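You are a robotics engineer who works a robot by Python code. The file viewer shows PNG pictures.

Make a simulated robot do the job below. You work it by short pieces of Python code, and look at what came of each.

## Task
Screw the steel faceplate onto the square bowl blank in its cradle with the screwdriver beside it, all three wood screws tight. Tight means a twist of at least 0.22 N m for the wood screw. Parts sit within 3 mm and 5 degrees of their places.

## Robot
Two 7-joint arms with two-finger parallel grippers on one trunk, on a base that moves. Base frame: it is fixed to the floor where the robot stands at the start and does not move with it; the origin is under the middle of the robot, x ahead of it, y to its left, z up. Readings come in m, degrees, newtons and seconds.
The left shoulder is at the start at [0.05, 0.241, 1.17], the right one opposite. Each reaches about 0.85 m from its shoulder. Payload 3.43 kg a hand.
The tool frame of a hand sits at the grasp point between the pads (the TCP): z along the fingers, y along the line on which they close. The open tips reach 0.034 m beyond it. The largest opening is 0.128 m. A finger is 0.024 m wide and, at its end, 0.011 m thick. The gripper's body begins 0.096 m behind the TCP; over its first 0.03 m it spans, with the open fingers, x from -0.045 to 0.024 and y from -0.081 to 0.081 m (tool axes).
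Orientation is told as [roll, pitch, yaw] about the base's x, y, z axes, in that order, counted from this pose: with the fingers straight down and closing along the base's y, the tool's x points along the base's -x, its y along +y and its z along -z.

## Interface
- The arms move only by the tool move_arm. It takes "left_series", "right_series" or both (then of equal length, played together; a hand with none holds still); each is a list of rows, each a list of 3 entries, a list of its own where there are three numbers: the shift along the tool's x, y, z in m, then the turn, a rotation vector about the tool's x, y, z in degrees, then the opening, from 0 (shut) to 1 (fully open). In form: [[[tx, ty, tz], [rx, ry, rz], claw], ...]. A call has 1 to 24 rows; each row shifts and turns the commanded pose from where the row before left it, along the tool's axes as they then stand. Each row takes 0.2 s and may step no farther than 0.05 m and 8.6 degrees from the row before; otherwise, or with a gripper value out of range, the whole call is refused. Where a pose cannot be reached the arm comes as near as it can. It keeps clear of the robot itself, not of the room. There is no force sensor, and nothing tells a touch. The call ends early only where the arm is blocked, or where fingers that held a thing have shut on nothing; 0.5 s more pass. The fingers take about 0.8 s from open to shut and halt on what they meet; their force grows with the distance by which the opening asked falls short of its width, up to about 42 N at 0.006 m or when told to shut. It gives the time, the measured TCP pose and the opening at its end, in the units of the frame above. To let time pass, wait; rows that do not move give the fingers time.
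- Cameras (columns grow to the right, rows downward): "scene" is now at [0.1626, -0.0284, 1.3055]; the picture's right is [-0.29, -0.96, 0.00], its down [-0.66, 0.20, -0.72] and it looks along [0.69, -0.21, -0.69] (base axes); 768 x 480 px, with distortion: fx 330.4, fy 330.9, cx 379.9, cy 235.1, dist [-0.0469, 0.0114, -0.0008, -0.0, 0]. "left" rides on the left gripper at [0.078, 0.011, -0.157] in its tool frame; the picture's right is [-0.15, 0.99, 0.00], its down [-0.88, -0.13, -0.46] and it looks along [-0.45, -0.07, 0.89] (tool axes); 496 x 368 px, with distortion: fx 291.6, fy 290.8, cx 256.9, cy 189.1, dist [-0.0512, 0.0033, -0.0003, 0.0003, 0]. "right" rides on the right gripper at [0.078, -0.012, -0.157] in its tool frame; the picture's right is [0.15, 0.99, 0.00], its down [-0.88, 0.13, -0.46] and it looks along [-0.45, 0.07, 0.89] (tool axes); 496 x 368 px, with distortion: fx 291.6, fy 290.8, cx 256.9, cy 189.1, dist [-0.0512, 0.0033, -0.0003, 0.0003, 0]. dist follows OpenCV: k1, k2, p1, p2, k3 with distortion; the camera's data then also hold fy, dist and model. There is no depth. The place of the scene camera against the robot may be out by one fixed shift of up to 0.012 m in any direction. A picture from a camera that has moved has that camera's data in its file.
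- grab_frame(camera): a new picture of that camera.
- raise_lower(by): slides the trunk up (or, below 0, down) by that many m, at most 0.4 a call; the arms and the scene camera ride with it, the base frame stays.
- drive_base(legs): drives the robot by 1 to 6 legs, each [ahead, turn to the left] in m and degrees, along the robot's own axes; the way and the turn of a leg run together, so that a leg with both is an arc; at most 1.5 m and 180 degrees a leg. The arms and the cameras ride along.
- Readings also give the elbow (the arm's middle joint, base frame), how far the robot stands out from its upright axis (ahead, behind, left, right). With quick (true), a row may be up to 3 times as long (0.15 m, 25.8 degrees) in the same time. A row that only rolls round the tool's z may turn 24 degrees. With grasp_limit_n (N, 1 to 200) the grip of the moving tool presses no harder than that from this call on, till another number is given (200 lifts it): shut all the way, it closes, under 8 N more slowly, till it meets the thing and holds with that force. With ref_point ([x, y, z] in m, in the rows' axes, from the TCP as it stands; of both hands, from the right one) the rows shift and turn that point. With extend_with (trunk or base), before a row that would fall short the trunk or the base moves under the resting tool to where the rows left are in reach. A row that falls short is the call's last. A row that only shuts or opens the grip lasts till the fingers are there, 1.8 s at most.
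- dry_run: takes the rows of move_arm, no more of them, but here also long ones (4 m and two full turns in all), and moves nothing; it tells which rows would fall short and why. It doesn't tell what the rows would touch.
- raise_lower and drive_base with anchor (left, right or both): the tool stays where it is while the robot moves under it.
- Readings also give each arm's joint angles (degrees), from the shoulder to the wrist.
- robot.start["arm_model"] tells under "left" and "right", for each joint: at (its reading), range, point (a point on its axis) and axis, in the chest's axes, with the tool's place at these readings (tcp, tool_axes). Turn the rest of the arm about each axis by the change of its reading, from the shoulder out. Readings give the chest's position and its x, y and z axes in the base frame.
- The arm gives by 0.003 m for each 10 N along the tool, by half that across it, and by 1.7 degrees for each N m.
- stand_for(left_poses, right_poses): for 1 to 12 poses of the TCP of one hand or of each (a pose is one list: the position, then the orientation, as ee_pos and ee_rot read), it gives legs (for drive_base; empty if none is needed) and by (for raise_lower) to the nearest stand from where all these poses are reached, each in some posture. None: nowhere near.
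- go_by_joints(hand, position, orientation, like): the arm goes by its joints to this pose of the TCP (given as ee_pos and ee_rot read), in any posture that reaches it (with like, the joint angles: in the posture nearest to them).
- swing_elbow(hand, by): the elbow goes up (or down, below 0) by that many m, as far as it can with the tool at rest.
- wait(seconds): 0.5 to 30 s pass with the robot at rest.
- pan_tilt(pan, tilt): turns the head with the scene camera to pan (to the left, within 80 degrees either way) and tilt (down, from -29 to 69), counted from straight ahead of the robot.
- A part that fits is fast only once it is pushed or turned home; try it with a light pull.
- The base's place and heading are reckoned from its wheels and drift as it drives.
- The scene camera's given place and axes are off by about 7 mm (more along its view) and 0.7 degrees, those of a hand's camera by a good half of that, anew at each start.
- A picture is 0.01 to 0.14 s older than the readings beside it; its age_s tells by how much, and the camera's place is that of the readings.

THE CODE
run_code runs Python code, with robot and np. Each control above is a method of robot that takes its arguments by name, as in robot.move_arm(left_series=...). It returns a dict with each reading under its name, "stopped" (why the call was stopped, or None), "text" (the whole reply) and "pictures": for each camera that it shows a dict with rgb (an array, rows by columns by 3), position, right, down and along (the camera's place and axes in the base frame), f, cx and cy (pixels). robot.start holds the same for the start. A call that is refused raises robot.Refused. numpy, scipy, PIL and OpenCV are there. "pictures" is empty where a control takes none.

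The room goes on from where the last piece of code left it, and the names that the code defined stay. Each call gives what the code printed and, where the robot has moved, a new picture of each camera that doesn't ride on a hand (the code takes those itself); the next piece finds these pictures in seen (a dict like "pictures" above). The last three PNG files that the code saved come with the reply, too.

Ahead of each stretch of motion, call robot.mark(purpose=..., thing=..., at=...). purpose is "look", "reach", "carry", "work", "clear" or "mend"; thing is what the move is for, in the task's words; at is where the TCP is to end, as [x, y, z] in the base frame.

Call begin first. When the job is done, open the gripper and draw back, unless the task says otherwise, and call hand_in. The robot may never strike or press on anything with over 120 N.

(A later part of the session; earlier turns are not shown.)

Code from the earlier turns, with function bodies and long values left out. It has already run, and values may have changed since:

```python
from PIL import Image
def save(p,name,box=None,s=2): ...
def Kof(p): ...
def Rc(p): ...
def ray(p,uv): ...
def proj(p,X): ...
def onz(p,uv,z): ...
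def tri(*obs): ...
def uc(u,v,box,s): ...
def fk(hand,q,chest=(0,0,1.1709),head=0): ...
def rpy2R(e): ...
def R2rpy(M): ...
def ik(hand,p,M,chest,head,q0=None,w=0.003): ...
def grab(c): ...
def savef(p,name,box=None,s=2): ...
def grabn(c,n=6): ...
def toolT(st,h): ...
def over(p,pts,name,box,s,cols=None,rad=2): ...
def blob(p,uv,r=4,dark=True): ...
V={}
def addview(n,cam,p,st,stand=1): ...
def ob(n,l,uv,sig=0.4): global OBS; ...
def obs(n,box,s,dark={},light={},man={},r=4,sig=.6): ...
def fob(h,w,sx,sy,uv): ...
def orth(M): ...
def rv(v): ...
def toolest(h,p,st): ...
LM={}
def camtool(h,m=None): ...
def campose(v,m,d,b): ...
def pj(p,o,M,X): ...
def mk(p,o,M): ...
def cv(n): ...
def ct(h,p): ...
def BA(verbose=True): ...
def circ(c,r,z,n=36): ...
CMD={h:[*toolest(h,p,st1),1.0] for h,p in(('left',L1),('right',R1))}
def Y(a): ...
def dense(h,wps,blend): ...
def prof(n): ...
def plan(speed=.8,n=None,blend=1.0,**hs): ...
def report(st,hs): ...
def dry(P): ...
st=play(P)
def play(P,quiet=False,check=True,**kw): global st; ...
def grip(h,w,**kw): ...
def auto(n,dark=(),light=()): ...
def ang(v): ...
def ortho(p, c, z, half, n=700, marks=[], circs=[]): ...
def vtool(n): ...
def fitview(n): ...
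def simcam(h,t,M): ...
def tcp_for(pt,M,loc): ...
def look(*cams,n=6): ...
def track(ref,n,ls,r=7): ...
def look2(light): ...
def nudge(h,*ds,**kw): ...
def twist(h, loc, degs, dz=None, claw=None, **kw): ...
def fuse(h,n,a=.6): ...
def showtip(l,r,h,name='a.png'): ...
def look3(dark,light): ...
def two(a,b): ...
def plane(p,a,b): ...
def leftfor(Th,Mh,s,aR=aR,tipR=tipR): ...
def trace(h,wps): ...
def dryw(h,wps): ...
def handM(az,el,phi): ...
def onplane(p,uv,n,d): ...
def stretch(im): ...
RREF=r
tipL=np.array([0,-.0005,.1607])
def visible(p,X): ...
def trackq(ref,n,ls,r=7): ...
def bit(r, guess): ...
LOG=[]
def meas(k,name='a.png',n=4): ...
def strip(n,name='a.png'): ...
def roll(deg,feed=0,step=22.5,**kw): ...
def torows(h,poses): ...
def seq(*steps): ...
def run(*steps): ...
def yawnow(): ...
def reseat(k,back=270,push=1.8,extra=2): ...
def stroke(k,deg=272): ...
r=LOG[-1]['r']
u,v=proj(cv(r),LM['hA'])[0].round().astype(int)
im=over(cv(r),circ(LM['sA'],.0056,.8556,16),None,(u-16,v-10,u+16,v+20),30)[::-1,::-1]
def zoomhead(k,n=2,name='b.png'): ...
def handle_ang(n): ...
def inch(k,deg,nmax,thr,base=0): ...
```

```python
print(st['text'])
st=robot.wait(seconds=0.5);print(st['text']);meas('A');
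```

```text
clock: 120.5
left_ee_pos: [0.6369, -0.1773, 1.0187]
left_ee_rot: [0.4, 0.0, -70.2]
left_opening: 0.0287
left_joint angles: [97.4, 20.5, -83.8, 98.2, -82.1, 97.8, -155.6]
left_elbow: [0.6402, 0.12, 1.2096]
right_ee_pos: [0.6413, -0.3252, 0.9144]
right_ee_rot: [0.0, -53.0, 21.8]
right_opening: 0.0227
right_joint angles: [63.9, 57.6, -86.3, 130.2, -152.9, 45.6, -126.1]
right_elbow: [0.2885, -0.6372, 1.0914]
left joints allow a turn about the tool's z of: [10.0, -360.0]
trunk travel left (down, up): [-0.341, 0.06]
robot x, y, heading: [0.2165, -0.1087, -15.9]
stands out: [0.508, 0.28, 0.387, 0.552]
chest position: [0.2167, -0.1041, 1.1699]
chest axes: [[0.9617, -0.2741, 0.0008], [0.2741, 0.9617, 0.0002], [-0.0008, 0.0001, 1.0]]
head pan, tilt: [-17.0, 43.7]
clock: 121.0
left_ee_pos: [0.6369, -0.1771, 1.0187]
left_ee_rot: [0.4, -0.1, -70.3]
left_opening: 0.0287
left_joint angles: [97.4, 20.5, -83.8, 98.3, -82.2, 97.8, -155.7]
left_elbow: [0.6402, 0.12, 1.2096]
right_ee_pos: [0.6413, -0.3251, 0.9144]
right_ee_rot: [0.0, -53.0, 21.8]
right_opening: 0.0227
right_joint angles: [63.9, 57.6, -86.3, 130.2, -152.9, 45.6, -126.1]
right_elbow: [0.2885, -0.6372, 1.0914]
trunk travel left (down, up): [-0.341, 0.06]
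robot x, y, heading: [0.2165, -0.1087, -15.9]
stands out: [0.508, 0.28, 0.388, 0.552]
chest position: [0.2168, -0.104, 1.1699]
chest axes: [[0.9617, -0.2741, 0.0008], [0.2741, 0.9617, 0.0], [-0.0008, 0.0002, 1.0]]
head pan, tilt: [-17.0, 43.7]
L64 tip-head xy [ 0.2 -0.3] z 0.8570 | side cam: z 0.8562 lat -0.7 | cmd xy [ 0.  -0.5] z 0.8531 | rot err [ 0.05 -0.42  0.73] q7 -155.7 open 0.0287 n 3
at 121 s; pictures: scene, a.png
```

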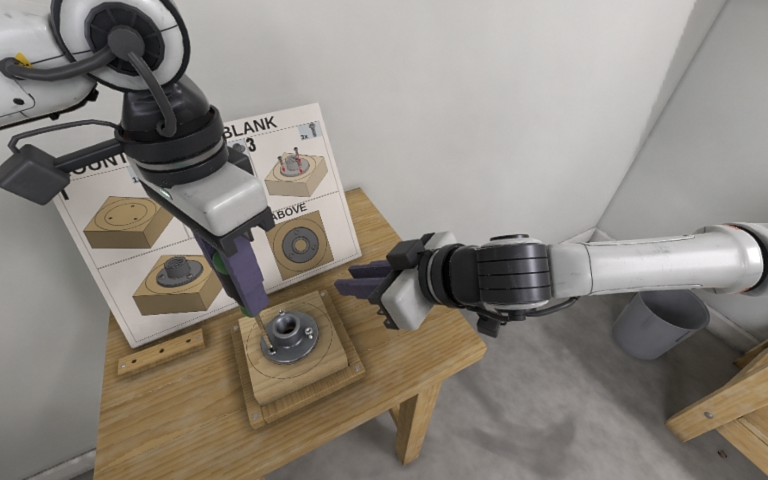

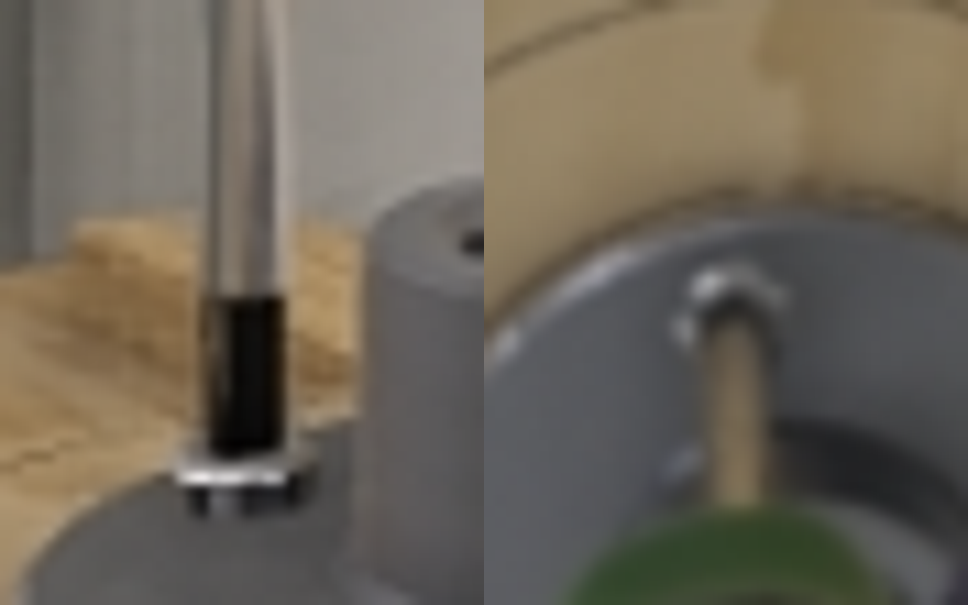

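```python
print(reseat('A',back=180,push=4))
print(inch('A',15,6,1.15));zoomhead('A',3)
```

```text
L65 tip-head xy [0.6 0.2] z 0.8560 | side cam: z 0.8560 lat -0.7 | cmd xy [ 0.9 -0.1] z 0.8522 | rot err [ 0.02 -0.06 -0.35] q7 23.1 open 0.0287 n 3
True
L66 tip-head xy [ 1.3 -0.6] z 0.8562 | side cam: z 0.8560 lat -0.5 | cmd xy [ 1.  -0.3] z 0.8520 | rot err [-0.22 -0.07  1.74] q7 10.3 open 0.0289 n 1
    handle (np.float64(7.5), np.float64(174.06)) t 124.4
True
at 124 s; pictures: scene, b.png
```

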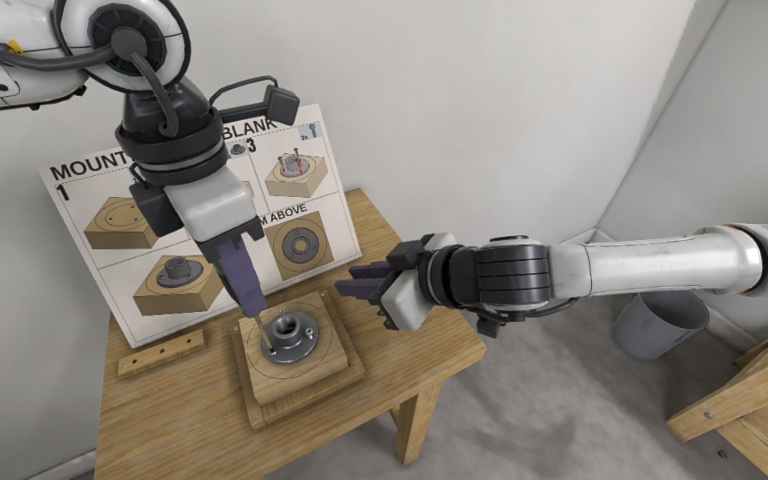

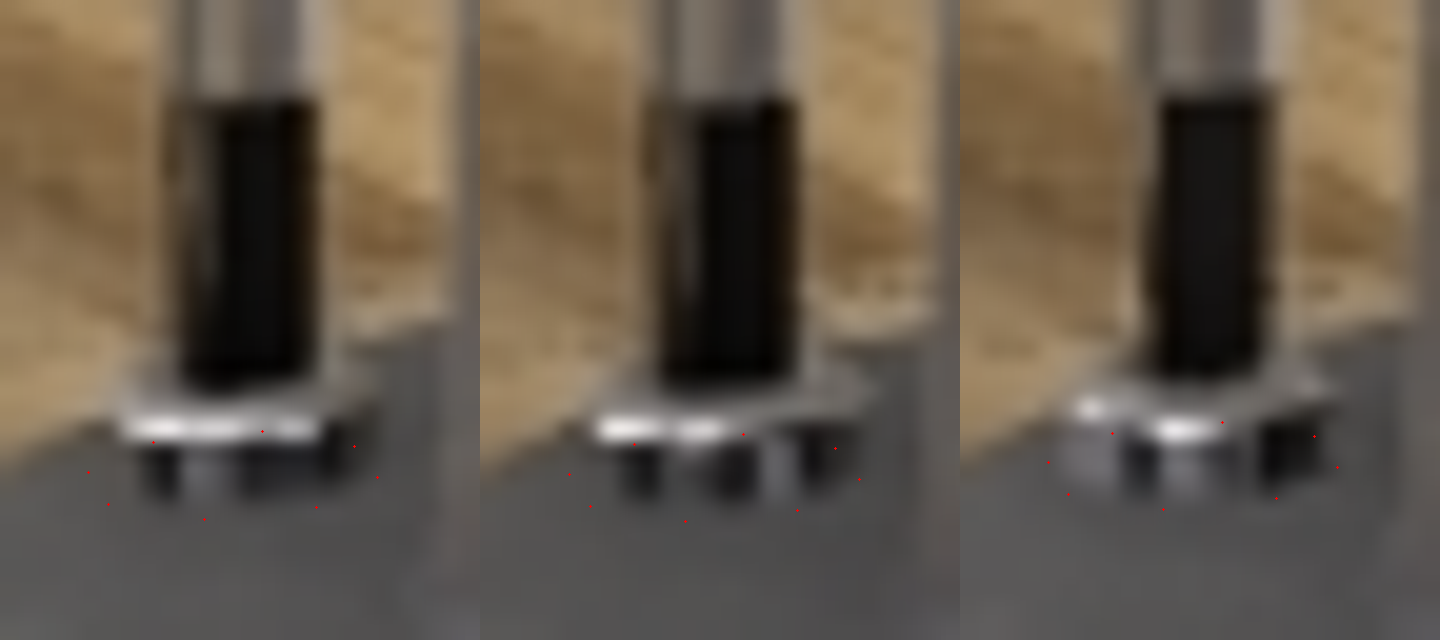

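```python
def yawof(M): return R2rpy(M)[2]
def goto_screw(k,back,hover=.0035):
    c,M,cl=CMD['left'];z0=(c+M@tipL)[2];tgt=LM['s'+k]+[0,0,hover];ztop=.893
    robot.mark(purpose="carry",thing="screwdriver",at=[float(x) for x in tgt+[0,0,.16]])
    up=(ztop-z0)*1e3-7;rest=back-3-5*8;n=max(2,int(np.ceil(rest/22.6)))
    P=seq((0,0,3,-3),(0,0,4,0),*[(0,0,up/n,-rest/n)]*n)
    c,M,_=P[-1];p0=c+M@tipL
    for u,z in((.15,ztop+.002),(.42,ztop+.003),(.72,ztop+.002),(.94,ztop-.001),(1,ztop-.008)):
        M=M@rv([0,0,np.radians(-8)]);p=p0+u*(tgt-p0);p[2]=z;P.append((p-M@tipL,M,cl))
    P+=[(tgt+[0,0,.003]-M@tipL,M,cl),(tgt-M@tipL,M,cl)]
    play(dict(left=P),quiet=True)
print(yawof(CMD['left'][1]))
try:
    goto_screw('B',225-96);meas('B')
except robot.Refused as e: print('refused',e)
```

```text
96.00000000000017
refused row 3 steps farther than a row can; nothing moved
at 124 s; pictures: scene
```

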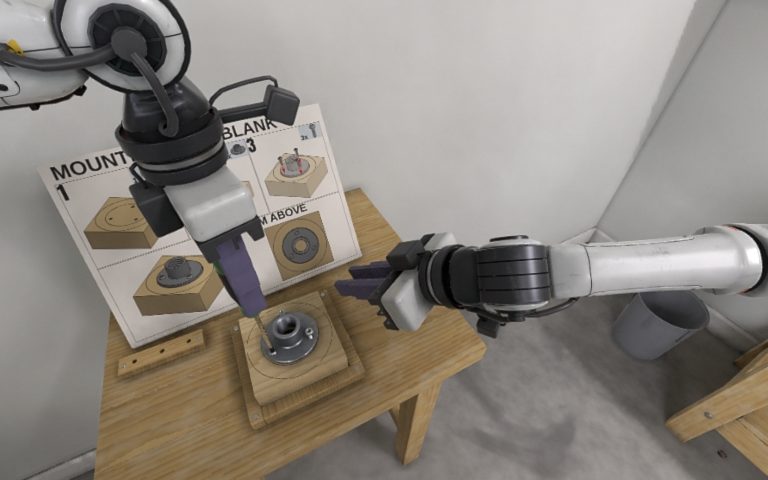

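```python
def goto_screw(k,back,hover=.0035):
    c,M,cl=CMD['left'];tgt=LM['s'+k]+[0,0,hover];ztop=.896
    robot.mark(purpose="carry",thing="screwdriver",at=[float(x) for x in tgt+[0,0,.16]])
    P=seq((0,0,3,-3),(0,0,5,0));rest=back-3
    while rest>16*8.5:
        c,M,_=P[-1];P.append((c,M@rv([0,0,np.radians(-22.5)]),cl));rest-=22.5
    c,M,_=P[-1];p0=c+M@tipL;n=max(8,int(np.ceil(rest/8.5)))
    W=np.array([p0,[*p0[:2],ztop],[*tgt[:2],ztop],tgt]);s=np.r_[0,np.cumsum(np.linalg.norm(np.diff(W,axis=0),axis=1))]
    lin=lambda u:np.array([np.interp(u,s,W[:,i]) for i in range(3)])
    for u in prof(n)*s[-1]:
        b=min(.01,u,s[-1]-u);p=np.mean([lin(u+d) for d in np.linspace(-b,b,9)],0)
        M=M@rv([0,0,np.radians(-rest/n)]);P.append((p-M@tipL,M,cl))
    play(dict(left=P),quiet=True)
goto_screw('B',240-96);meas('B');
```

```text
L67 tip-head xy [-0.2  0.4] z 0.8753 | side cam: z 0.8743 lat 0.7 | cmd xy [-0.  0.] z 0.8760 | rot err [ 0.33  0.06 -0.34] q7 147.5 open 0.0285 n 2
at 128 s; pictures: scene, a.png
```

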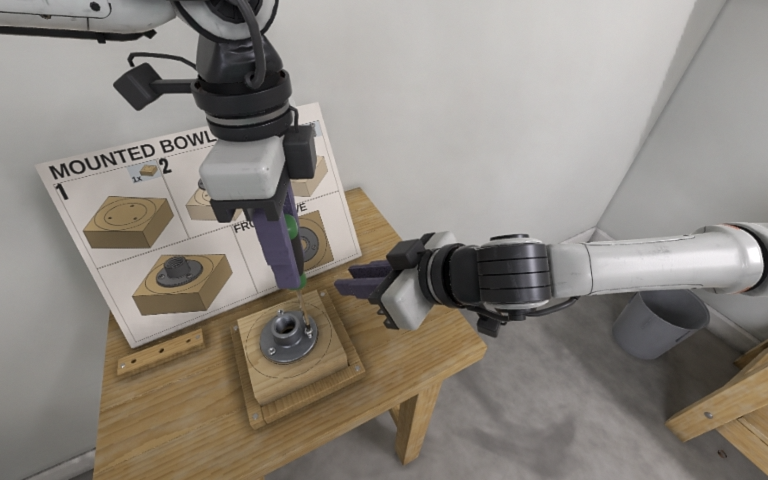

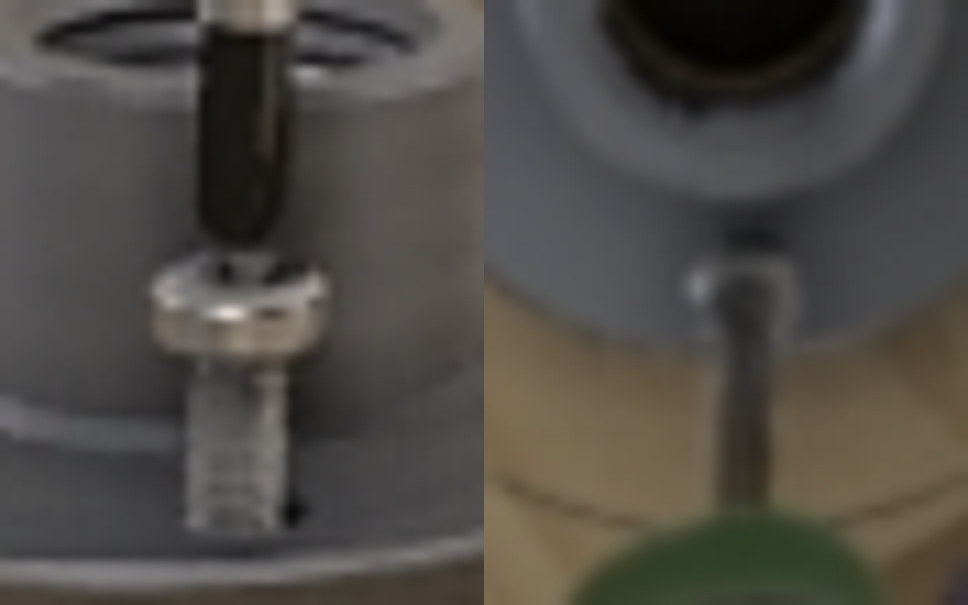

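```python
robot.mark(purpose="work",thing="wood screw",at=[float(LM['sB'][0]),float(LM['sB'][1]),1.017])
run((0,0,-2,0),(0,0,-3.5,0),(0,0,-3,0));meas('B',None)
if LOG[-1]['tip'][2]<.8712: stroke('B',272)
strip(3)
```

```text
L68 tip-head xy [1.3 1.6] z 0.8703 | side cam: z 0.8697 lat -0.1 | cmd xy [-0.  0.] z 0.8675 | rot err [ 0.5  -0.34 -0.33] q7 147.9 open 0.0285 n 2
L69 tip-head xy [0.2 0.6] z 0.8684 | side cam: z 0.8679 lat 0.5 | cmd xy [ 0.2 -0.7] z 0.8655 | rot err [ 0.27 -0.04  0.61] q7 -117.2 open 0.0285 n 3
   advance 1.79 of 1.99 lag [ 0.33 -0.12  0.5 ] [0.2, 0.1, -31.3] t 132.0
at 132 s; pictures: scene, a.png
```

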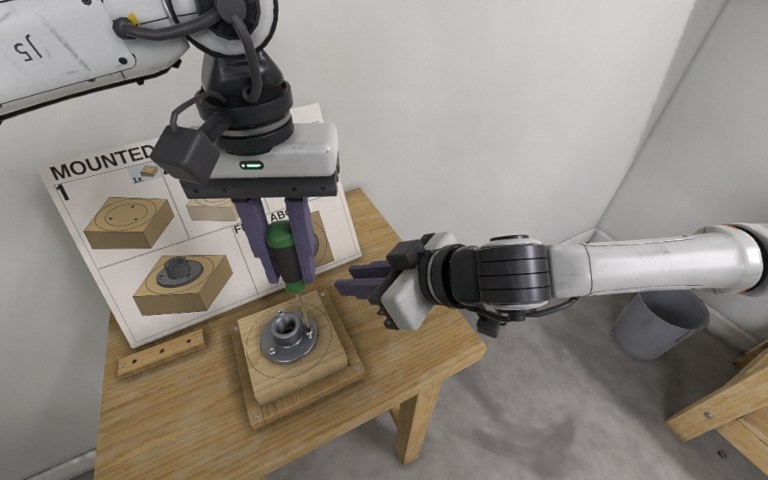

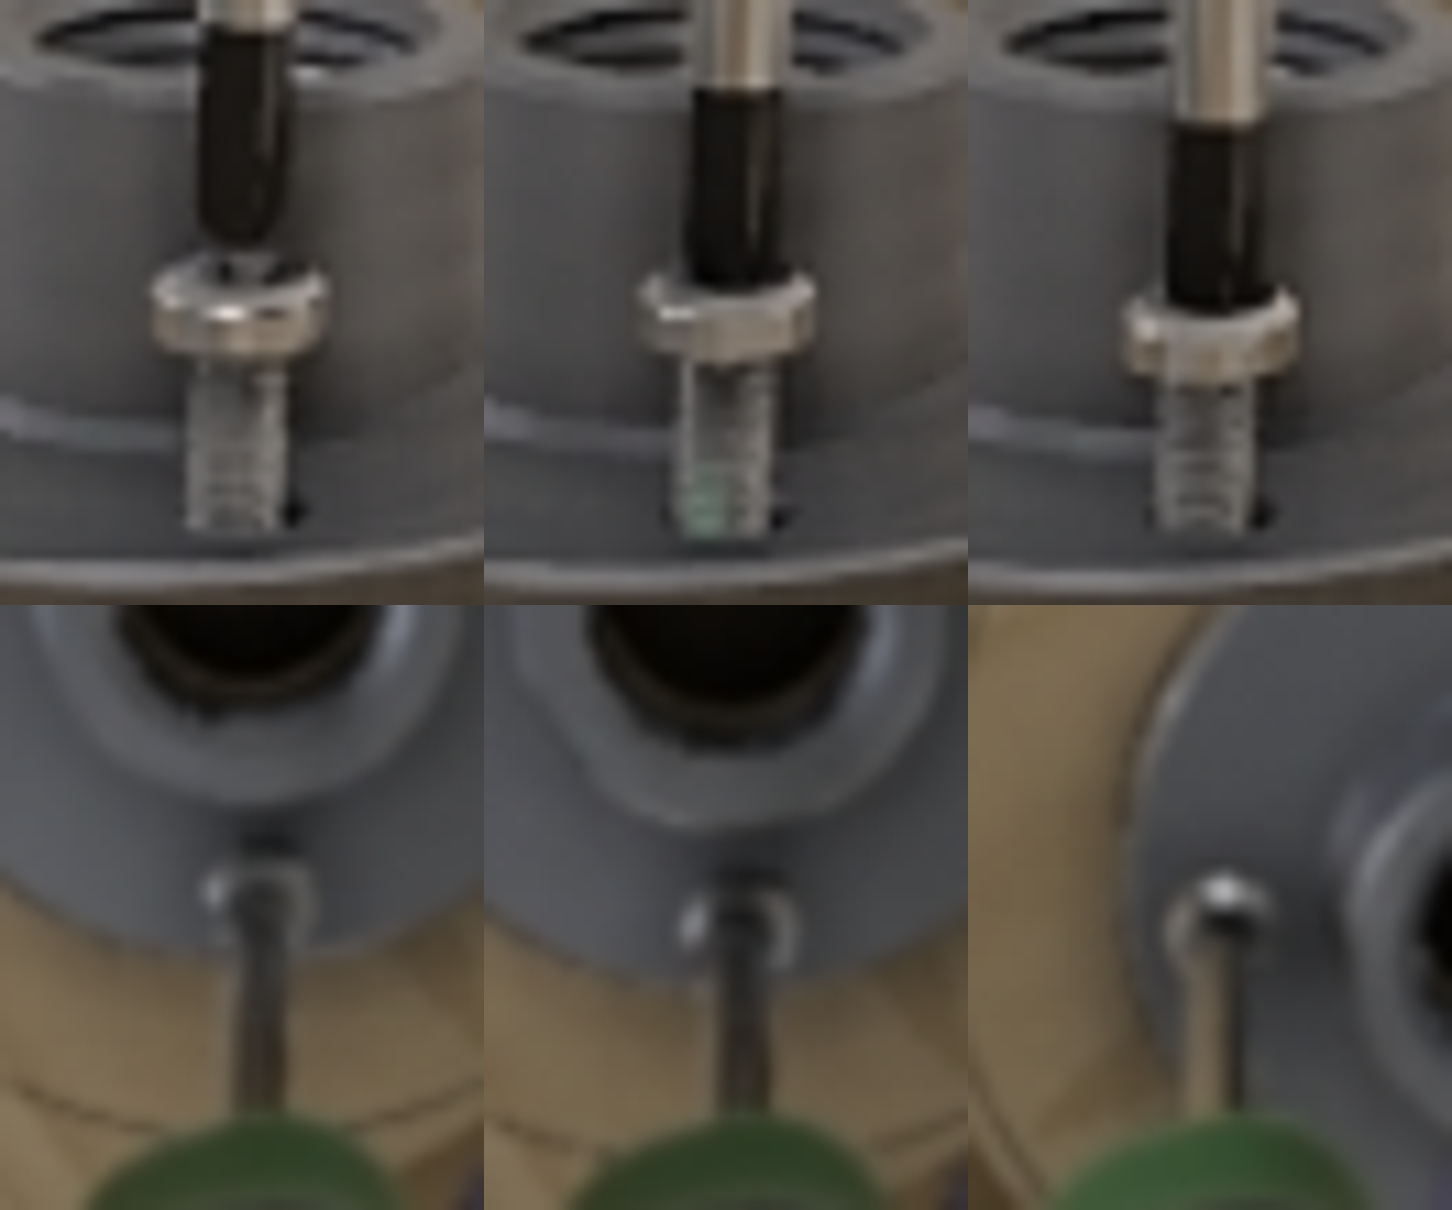

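```python
for i in range(5):
    if not reseat('B'):print('not seated');break
    if not stroke('B'):print('no advance');break
strip(3);zoomhead('B',2)
```

```text
L70 tip-head xy [-0.3 -0.5] z 0.8711 | side cam: z 0.8706 lat 0.4 | cmd xy [-0.  0.] z 0.8661 | rot err [ 0.04 -0.18 -0.5 ] q7 147.6 open 0.0285 n 2
not seated
at 136 s; pictures: scene, a.png, b.png
```

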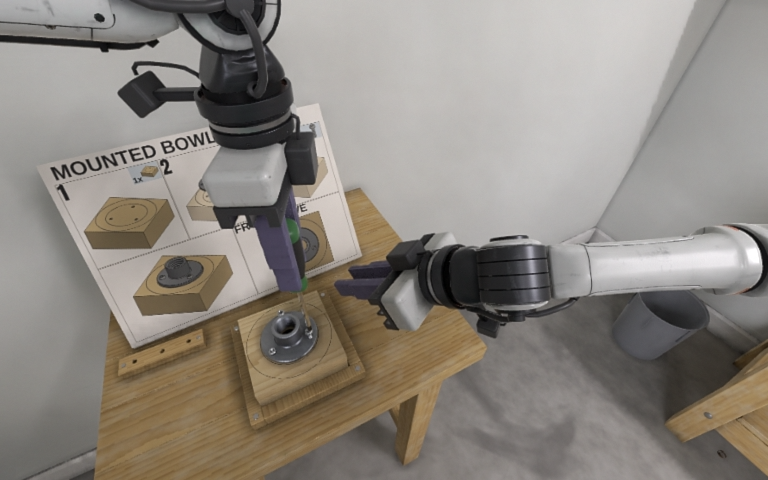

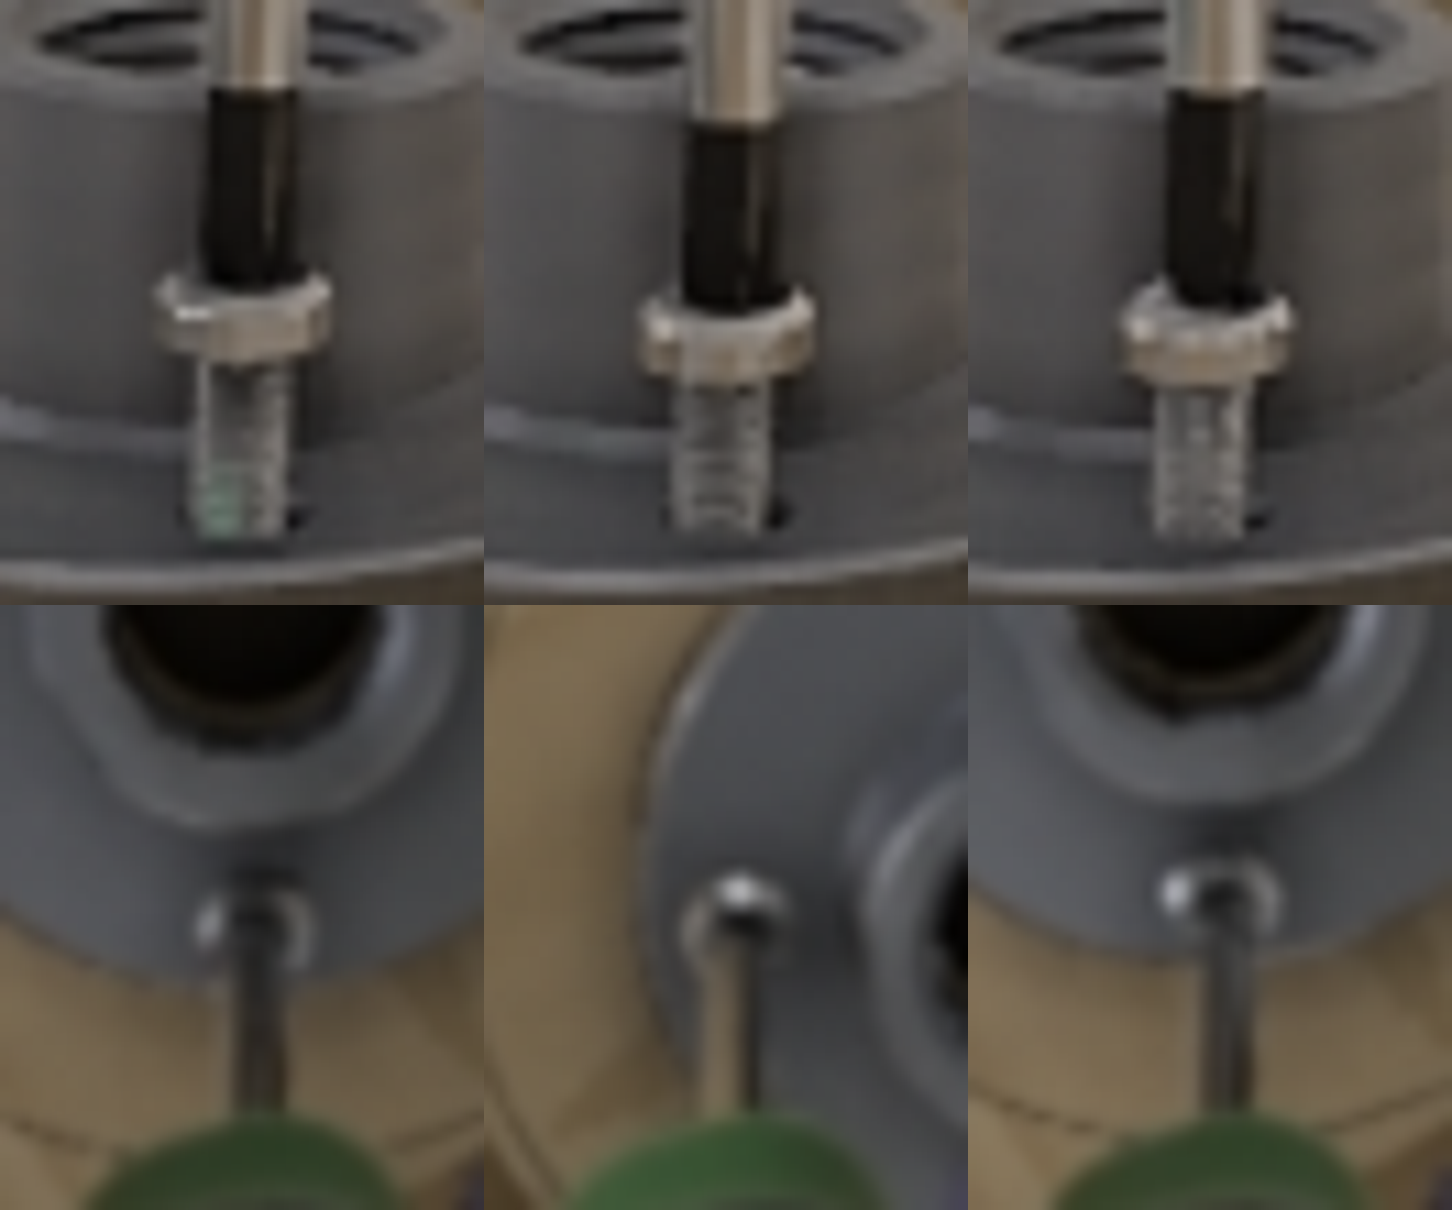

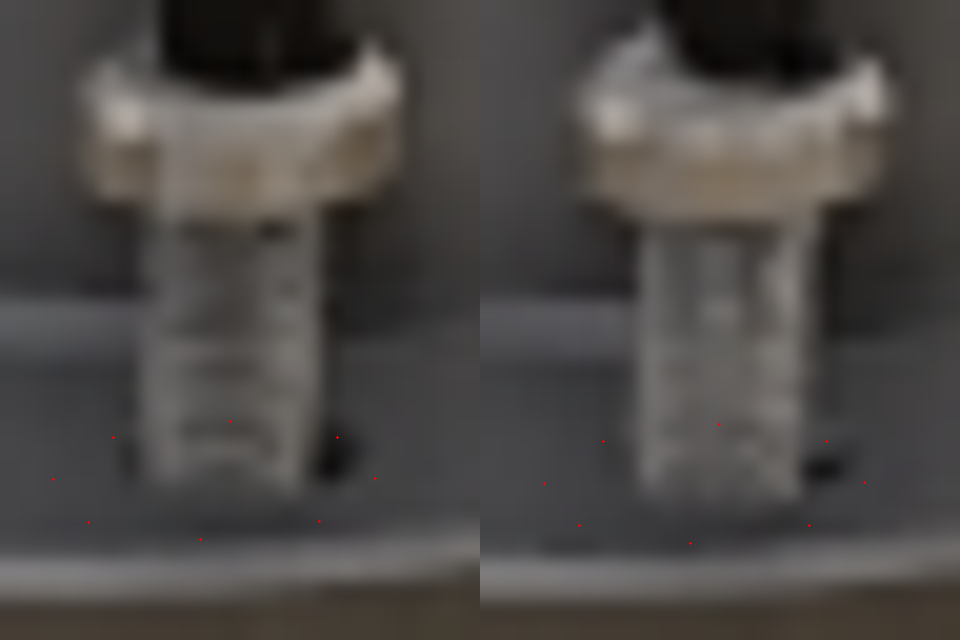

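```python
run((.5,.7,4.5,0),(.5,.6,0,0),(0,0,-4.5,0));meas('B');
```

```text
L71 tip-head xy [-0.5 -0.4] z 0.8712 | side cam: z 0.8705 lat 0.4 | cmd xy [1.  1.3] z 0.8661 | rot err [-0.27  0.05 -0.49] q7 147.3 open 0.0285 n 2
at 136 s; pictures: scene, a.png
```

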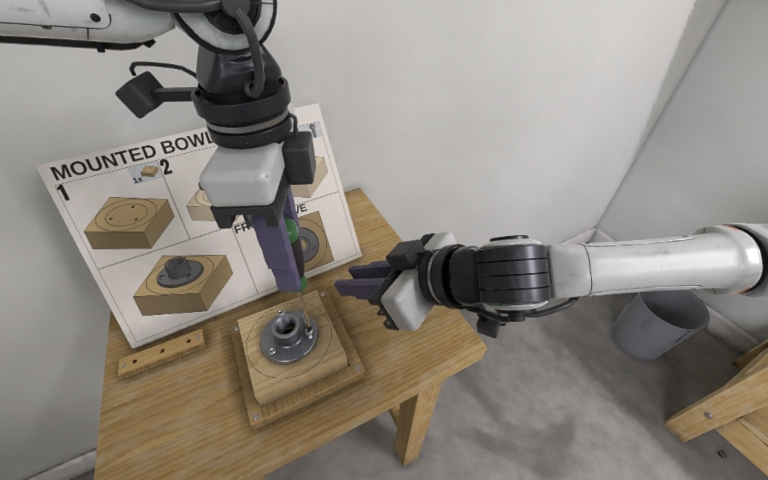

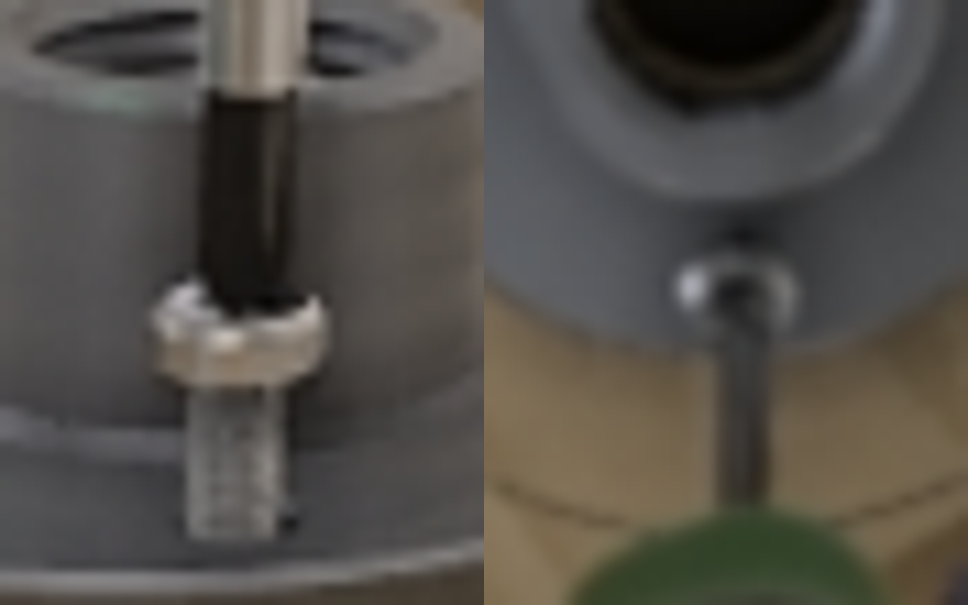

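```python
robot.mark(purpose="mend",thing="wood screw",at=[float(LM['sB'][0]),float(LM['sB'][1]),1.028])
run((0,0,4,0),(0,0,3.5,0));meas('B');
```

```text
L72 tip-head xy [0.5 1.2] z 0.8721 | side cam: z 0.8712 lat 0.1 | cmd xy [1.  1.3] z 0.8736 | rot err [ 0.03  0.05 -0.64] q7 147.3 open 0.0285 n 2
at 137 s; pictures: scene, a.png
```

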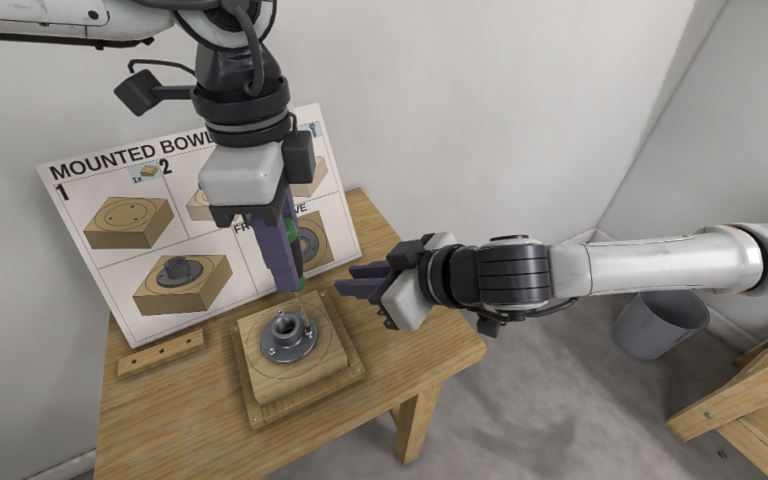

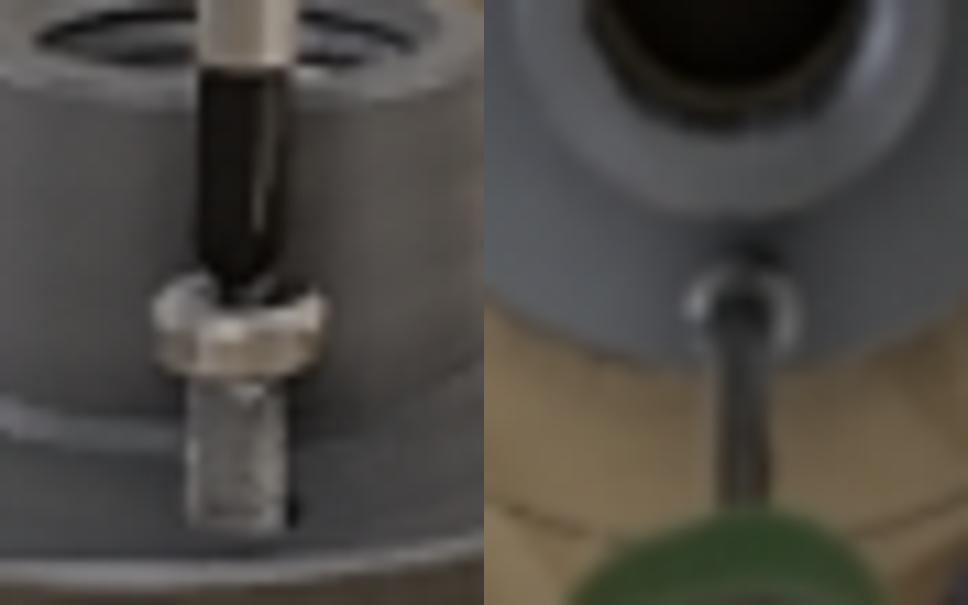

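```python
OFF={'B':np.array([.6,1.0]),'C':np.array([0.,0.])}
def seat(k,zb,push=1.8):
    e=LOG[-1];d=OFF[k]-(e['tip']-LM['s'+k])[:2]*1e3
    d=d*.7 if np.linalg.norm(d)>.5 else d*0
    if np.linalg.norm(d)>2.5: return False
    dn=(e['ctip'][2]-zb)*1e3+push
    run((d[0],d[1],-dn*.15,0),(0,0,-dn*.4,0),(0,0,-dn*.45,0));meas(k,None);return LOG[-1]['X'][2]<zb+.0008
def reseat(k,back=270,push=1.8,extra=2):
    zb=LOG[-1]['X'][2];cz=LOG[-1]['ctip'][2];up=(zb+.008-cz)*1e3;n=int(np.ceil(back/22.6))
    run((0,0,up*.45,-extra),(0,0,up*.55,0),*[(0,0,0,-back/n)]*n);meas(k,None)
    return seat(k,zb,push)
robot.mark(purpose="work",thing="wood screw",at=[float(LM['sB'][0]),float(LM['sB'][1]),1.017])
if seat('B',.8679) and stroke('B'):
    for i in range(2):
        if not reseat('B'):print('not seated');break
        if not stroke('B'):print('no advance');break
strip(3)
```

```text
L73 tip-head xy [1.1 1.5] z 0.8680 | side cam: z 0.8675 lat 0.5 | cmd xy [1.  1.3] z 0.8661 | rot err [ 0.27 -0.27 -0.62] q7 147.5 open 0.0285 n 2
L74 tip-head xy [-0.   0.8] z 0.8666 | side cam: z 0.8660 lat 0.4 | cmd xy [1.2 0.6] z 0.8641 | rot err [-0.04 -0.04  0.89] q7 -117.1 open 0.0285 n 4
   advance 1.59 of 1.99 lag [-0.03 -0.04  0.85] [0.0, 0.0, -31.1] t 140.9
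L75 tip-head xy [0.1 1.6] z 0.8717 | side cam: z 0.8708 lat 1.0 | cmd xy [1.  1.3] z 0.8740 | rot err [ 0.02  0.09 -0.7 ] q7 147.0 open 0.0285 n 2
L76 tip-head xy [0.9 1.6] z 0.8665 | side cam: z 0.8656 lat 0.4 | cmd xy [1.3 0.9] z 0.8642 | rot err [ 0.14 -0.01 -0.13] q7 147.6 open 0.0285 n 2
L77 tip-head xy [0.4 0.7] z 0.8643 | side cam: z 0.8639 lat -0.2 | cmd xy [1.5 0.2] z 0.8622 | rot err [-0.04  0.04  0.56] q7 -117.4 open 0.0285 n 3
   advance 1.75 of 1.99 lag [0.01 0.01 0.52] [-0.1, 0.0, -31.4] t 148.1
L78 tip-head xy [0.9 1.2] z 0.8693 | side cam: z 0.8683 lat 0.3 | cmd xy [1.3 0.9] z 0.8719 | rot err [ 0.24 -0.18 -0.56] q7 146.8 open 0.0285 n 2
L79 tip-head xy [0.7 1.4] z 0.8649 | side cam: z 0.8635 lat 0.4 | cmd xy [1.3 0.9] z 0.8621 | rot err [ 0.35 -0.24 -0.63] q7 146.9 open 0.0285 n 2
L80 tip-head xy [0.3 0.4] z 0.8625 | side cam: z 0.8619 lat 0.5 | cmd xy [1.5 0.2] z 0.8601 | rot err [0.15 0.03 0.44] q7 -117.6 open 0.0285 n 3
   advance 1.56 of 1.99 lag [0.12 0.02 0.46] [0.1, 0.1, -31.6] t 155.1
at 155 s; pictures: scene, a.png
```

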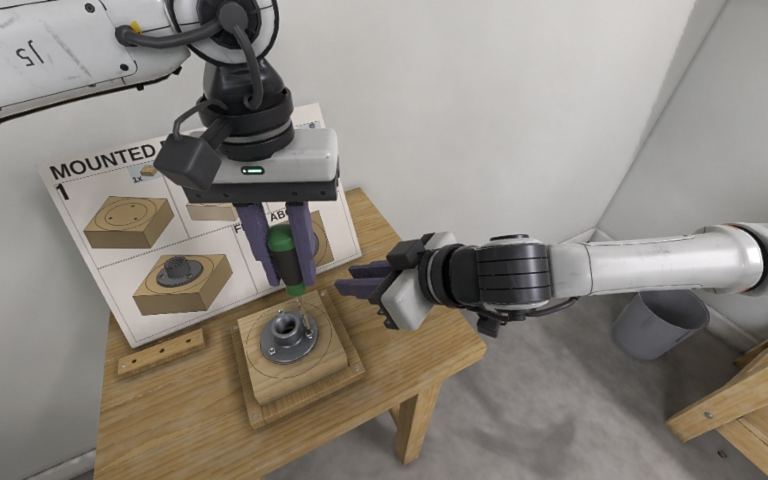

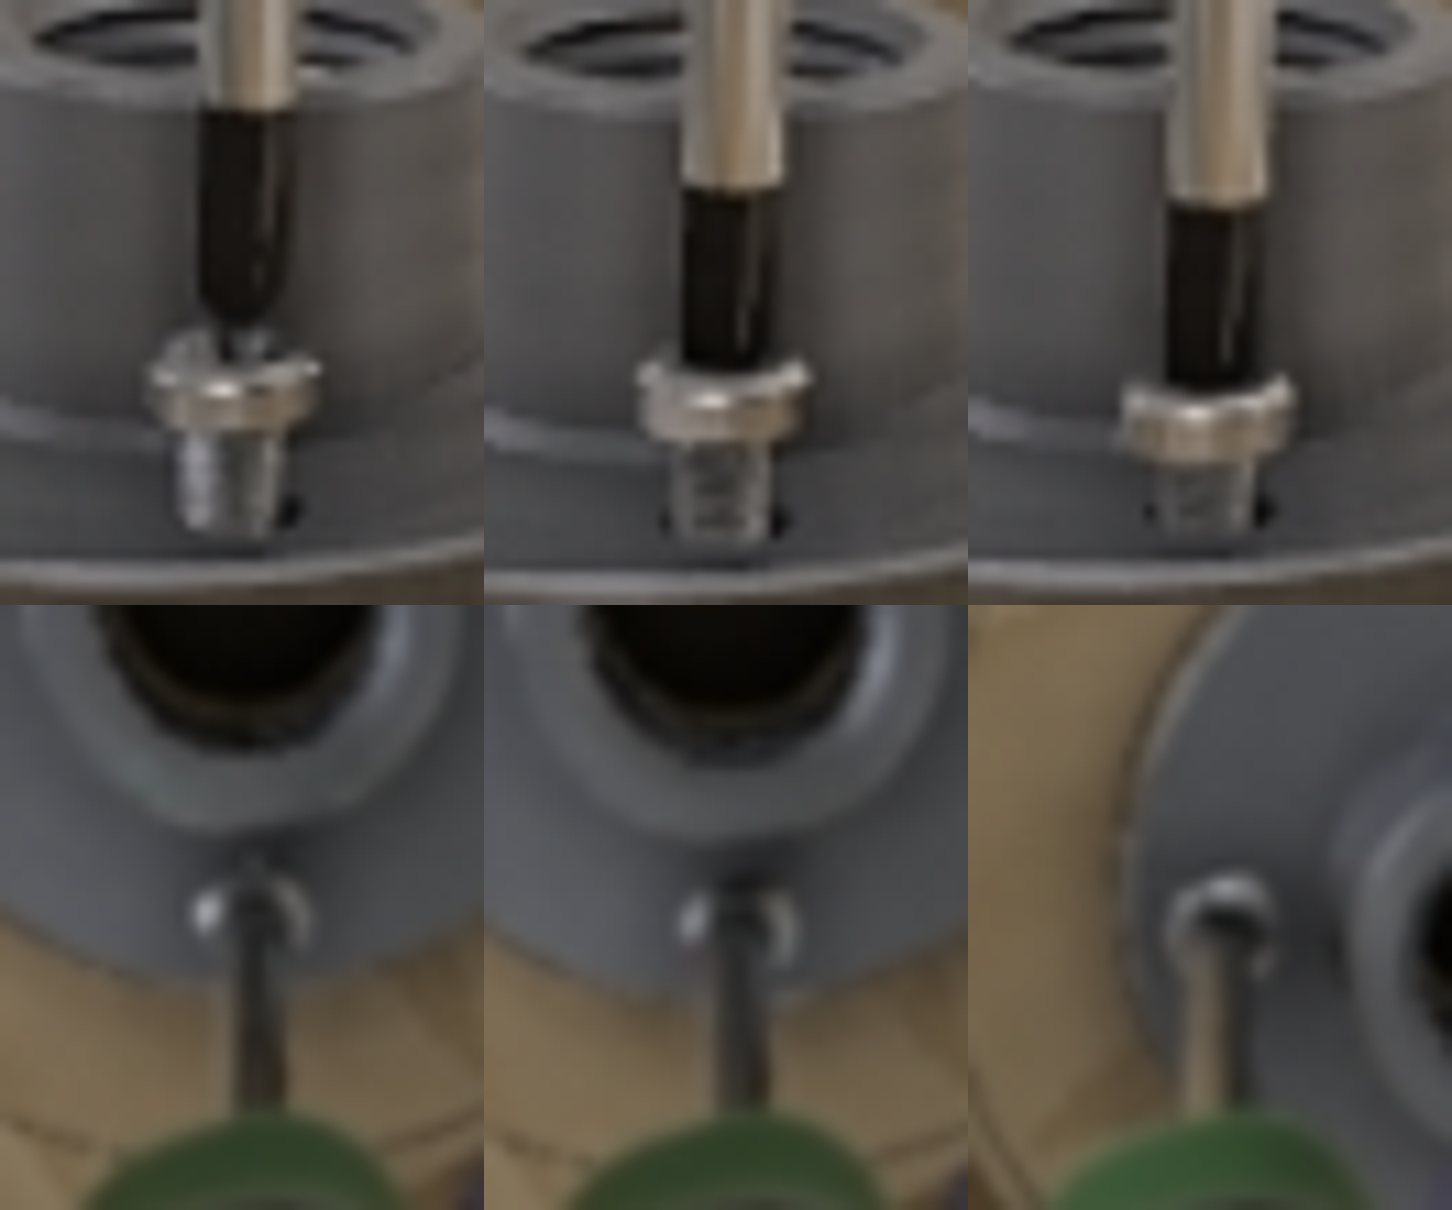

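```python
ok=True
for i in range(2):
    if not reseat('B'):print('not seated');ok=False;break
    if not stroke('B'):print('no advance');ok=False;break
if ok:
    zb=LOG[-1]['X'][2];deg=min(250,(zb-.8562)/.00263*360-35);print(deg)
    if reseat('B',push=3.5): stroke('B',deg)
zoomhead('B',3)
```

```text
L81 tip-head xy [1.2 0.7] z 0.8660 | side cam: z 0.8653 lat -0.4 | cmd xy [1.3 0.9] z 0.8699 | rot err [-0.06 -0.07 -0.41] q7 146.7 open 0.0285 n 2
L82 tip-head xy [0.5 1.4] z 0.8624 | side cam: z 0.8616 lat 0.6 | cmd xy [0.9 1.1] z 0.8601 | rot err [ 0.04 -0.28 -0.49] q7 146.9 open 0.0285 n 2
L83 tip-head xy [0.3 0.4] z 0.8602 | side cam: z 0.8599 lat 0.4 | cmd xy [1.  0.4] z 0.8582 | rot err [0.23 0.04 0.54] q7 -117.4 open 0.0285 n 3
   advance 1.72 of 1.99 lag [ 0.21 -0.03  0.48] [0.1, 0.2, -31.4] t 162.1
L84 tip-head xy [0.1 1.2] z 0.8635 | side cam: z 0.8632 lat 1.1 | cmd xy [0.9 1.1] z 0.8679 | rot err [-0.   -0.08 -0.62] q7 146.3 open 0.0285 n 2
L85 tip-head xy [0.6 1.1] z 0.8599 | side cam: z 0.8596 lat 0.5 | cmd xy [1.2 0.9] z 0.8581 | rot err [ 0.06 -0.25 -0.64] q7 146.4 open 0.0285 n 2
L86 tip-head xy [0.3 0.4] z 0.8586 | side cam: z 0.8580 lat -0.2 | cmd xy [1.4 0.3] z 0.8561 | rot err [ 0.04  0.11 -0.37] q7 -118.5 open 0.0285 n 3
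   advance 1.61 of 1.99 lag [ 0.06  0.12 -0.44] [0.0, 0.1, -32.3] t 169.2
207.89840184712912
L87 tip-head xy [0.8 0.9] z 0.8620 | side cam: z 0.8610 lat 0.4 | cmd xy [1.2 0.9] z 0.8660 | rot err [ 0.13 -0.   -0.78] q7 145.3 open 0.0285 n 2
L88 tip-head xy [0.6 1.4] z 0.8587 | side cam: z 0.8578 lat -0.2 | cmd xy [1.2 0.9] z 0.8545 | rot err [ 0.39 -0.1  -0.91] q7 145.1 open 0.0285 n 2
L89 tip-head xy [0.9 0. ] z 0.8572 | side cam: z 0.8567 lat -0.3 | cmd xy [1.9 0.3] z 0.8530 | rot err [ 0.03 -0.12 -0.23] q7 -55.1 open 0.0285 n 3
   advance 1.07 of 1.52 lag [ 0.09 -0.19 -0.24] [-0.1, -0.1, 31.9] t 175.6
at 176 s; pictures: scene, b.png
```

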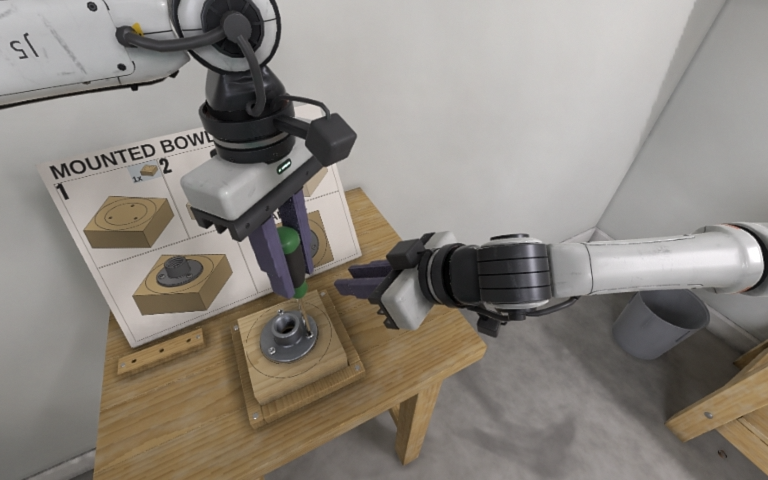

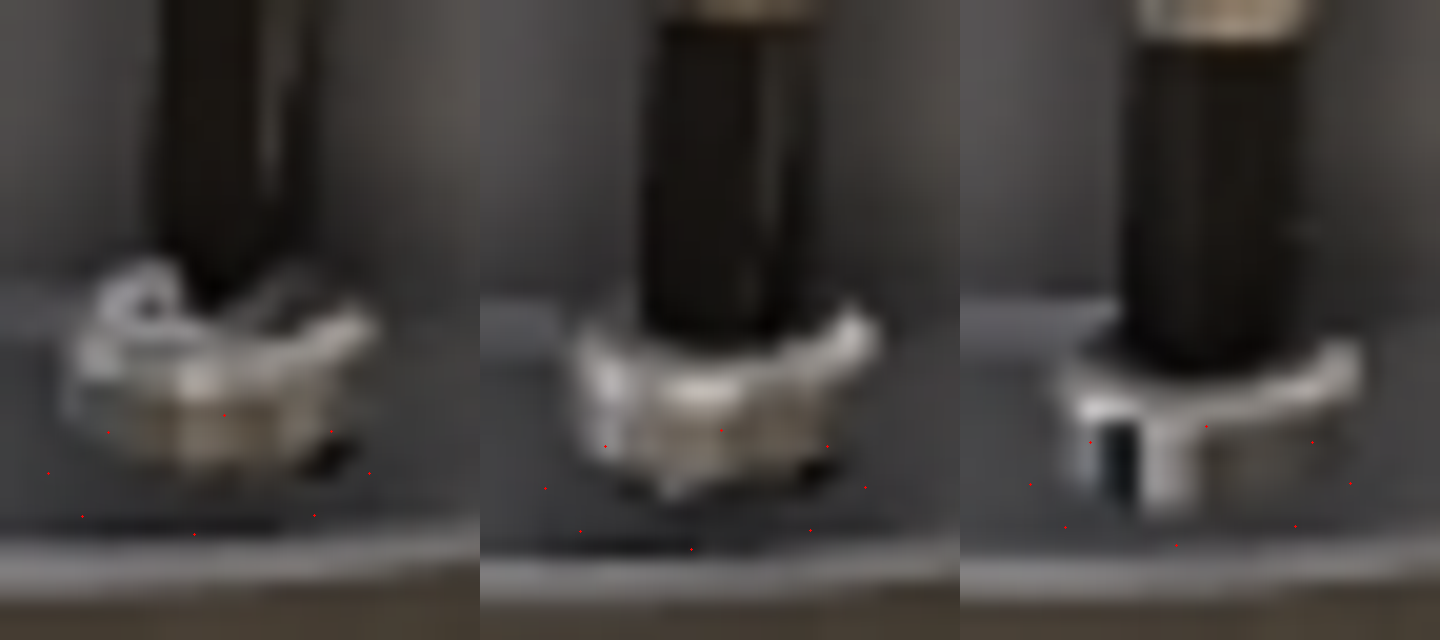

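```python
def tighten(k,base,first=30):
    deg=first
    for i in range(9):
        z0=LOG[-1]['X'][2]
        if st['left_joint angles'][6]-deg<-169:print('end of range');return None
        n=int(np.ceil(deg/22.5));run(*[(0,0,0,deg/n)]*n);meas(k,None);e=LOG[-1];g=e['lag'][2]-base;print('    turned',deg,'give %.2f'%g,'handle',handle_ang(e['l']),'t',st['clock'])
        if g>1.4:return True
        if e['X'][2]>z0+.0007 or st['left_opening']>.0292:print('odd');return False
        deg=15 if g<.4 else 8
    return False
print(tighten('B',-.3));zoomhead('B',3)
```

```text
L90 tip-head xy [0.6 0.4] z 0.8563 | side cam: z 0.8563 lat -0.5 | cmd xy [1.7 0.2] z 0.8530 | rot err [-0.06  0.03 -0.4 ] q7 -84.9 open 0.0285 n 4
    turned 30 give -0.10 handle (np.float64(7.61), np.float64(173.77)) t 176.4
L91 tip-head xy [0.2 0.4] z 0.8562 | side cam: z 0.8562 lat 0.1 | cmd xy [1.5 0.2] z 0.8530 | rot err [ 0.09 -0.04 -0.1 ] q7 -99.4 open 0.0285 n 4
    turned 15 give 0.20 handle (np.float64(7.27), np.float64(173.89)) t 177.0
L92 tip-head xy [0.6 0.4] z 0.8556 | side cam: z 0.8561 lat 0.5 | cmd xy [1.4 0.3] z 0.8530 | rot err [ 0.15  0.06 -0.11] q7 -114.4 open 0.0285 n 4
    turned 15 give 0.19 handle (np.float64(7.4), np.float64(173.98)) t 177.5
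L93 tip-head xy [0.6 0.4] z 0.8556 | side cam: z 0.8561 lat -0.4 | cmd xy [1.3 0.3] z 0.8530 | rot err [0.16 0.03 0.41] q7 -128.5 open 0.0285 n 3
    turned 15 give 0.71 handle (np.float64(7.2), np.float64(173.98)) t 178.2
L94 tip-head xy [0.5 0.3] z 0.8570 | side cam: z 0.8562 lat -0.4 | cmd xy [1.3 0.4] z 0.8530 | rot err [0.09 0.21 1.09] q7 -136.1 open 0.0289 n 3
    turned 8 give 1.39 handle (np.float64(6.85), np.float64(174.09)) t 178.7
L95 tip-head xy [ 1.  -0.5] z 0.8566 | side cam: z 0.8562 lat -0.4 | cmd xy [1.2 0.4] z 0.8530 | rot err [-0.15  0.17  2.11] q7 -143.1 open 0.029 n 3
    turned 8 give 2.41 handle (np.float64(7.36), np.float64(174.32)) t 179.2
True
at 179 s; pictures: scene, b.png
```

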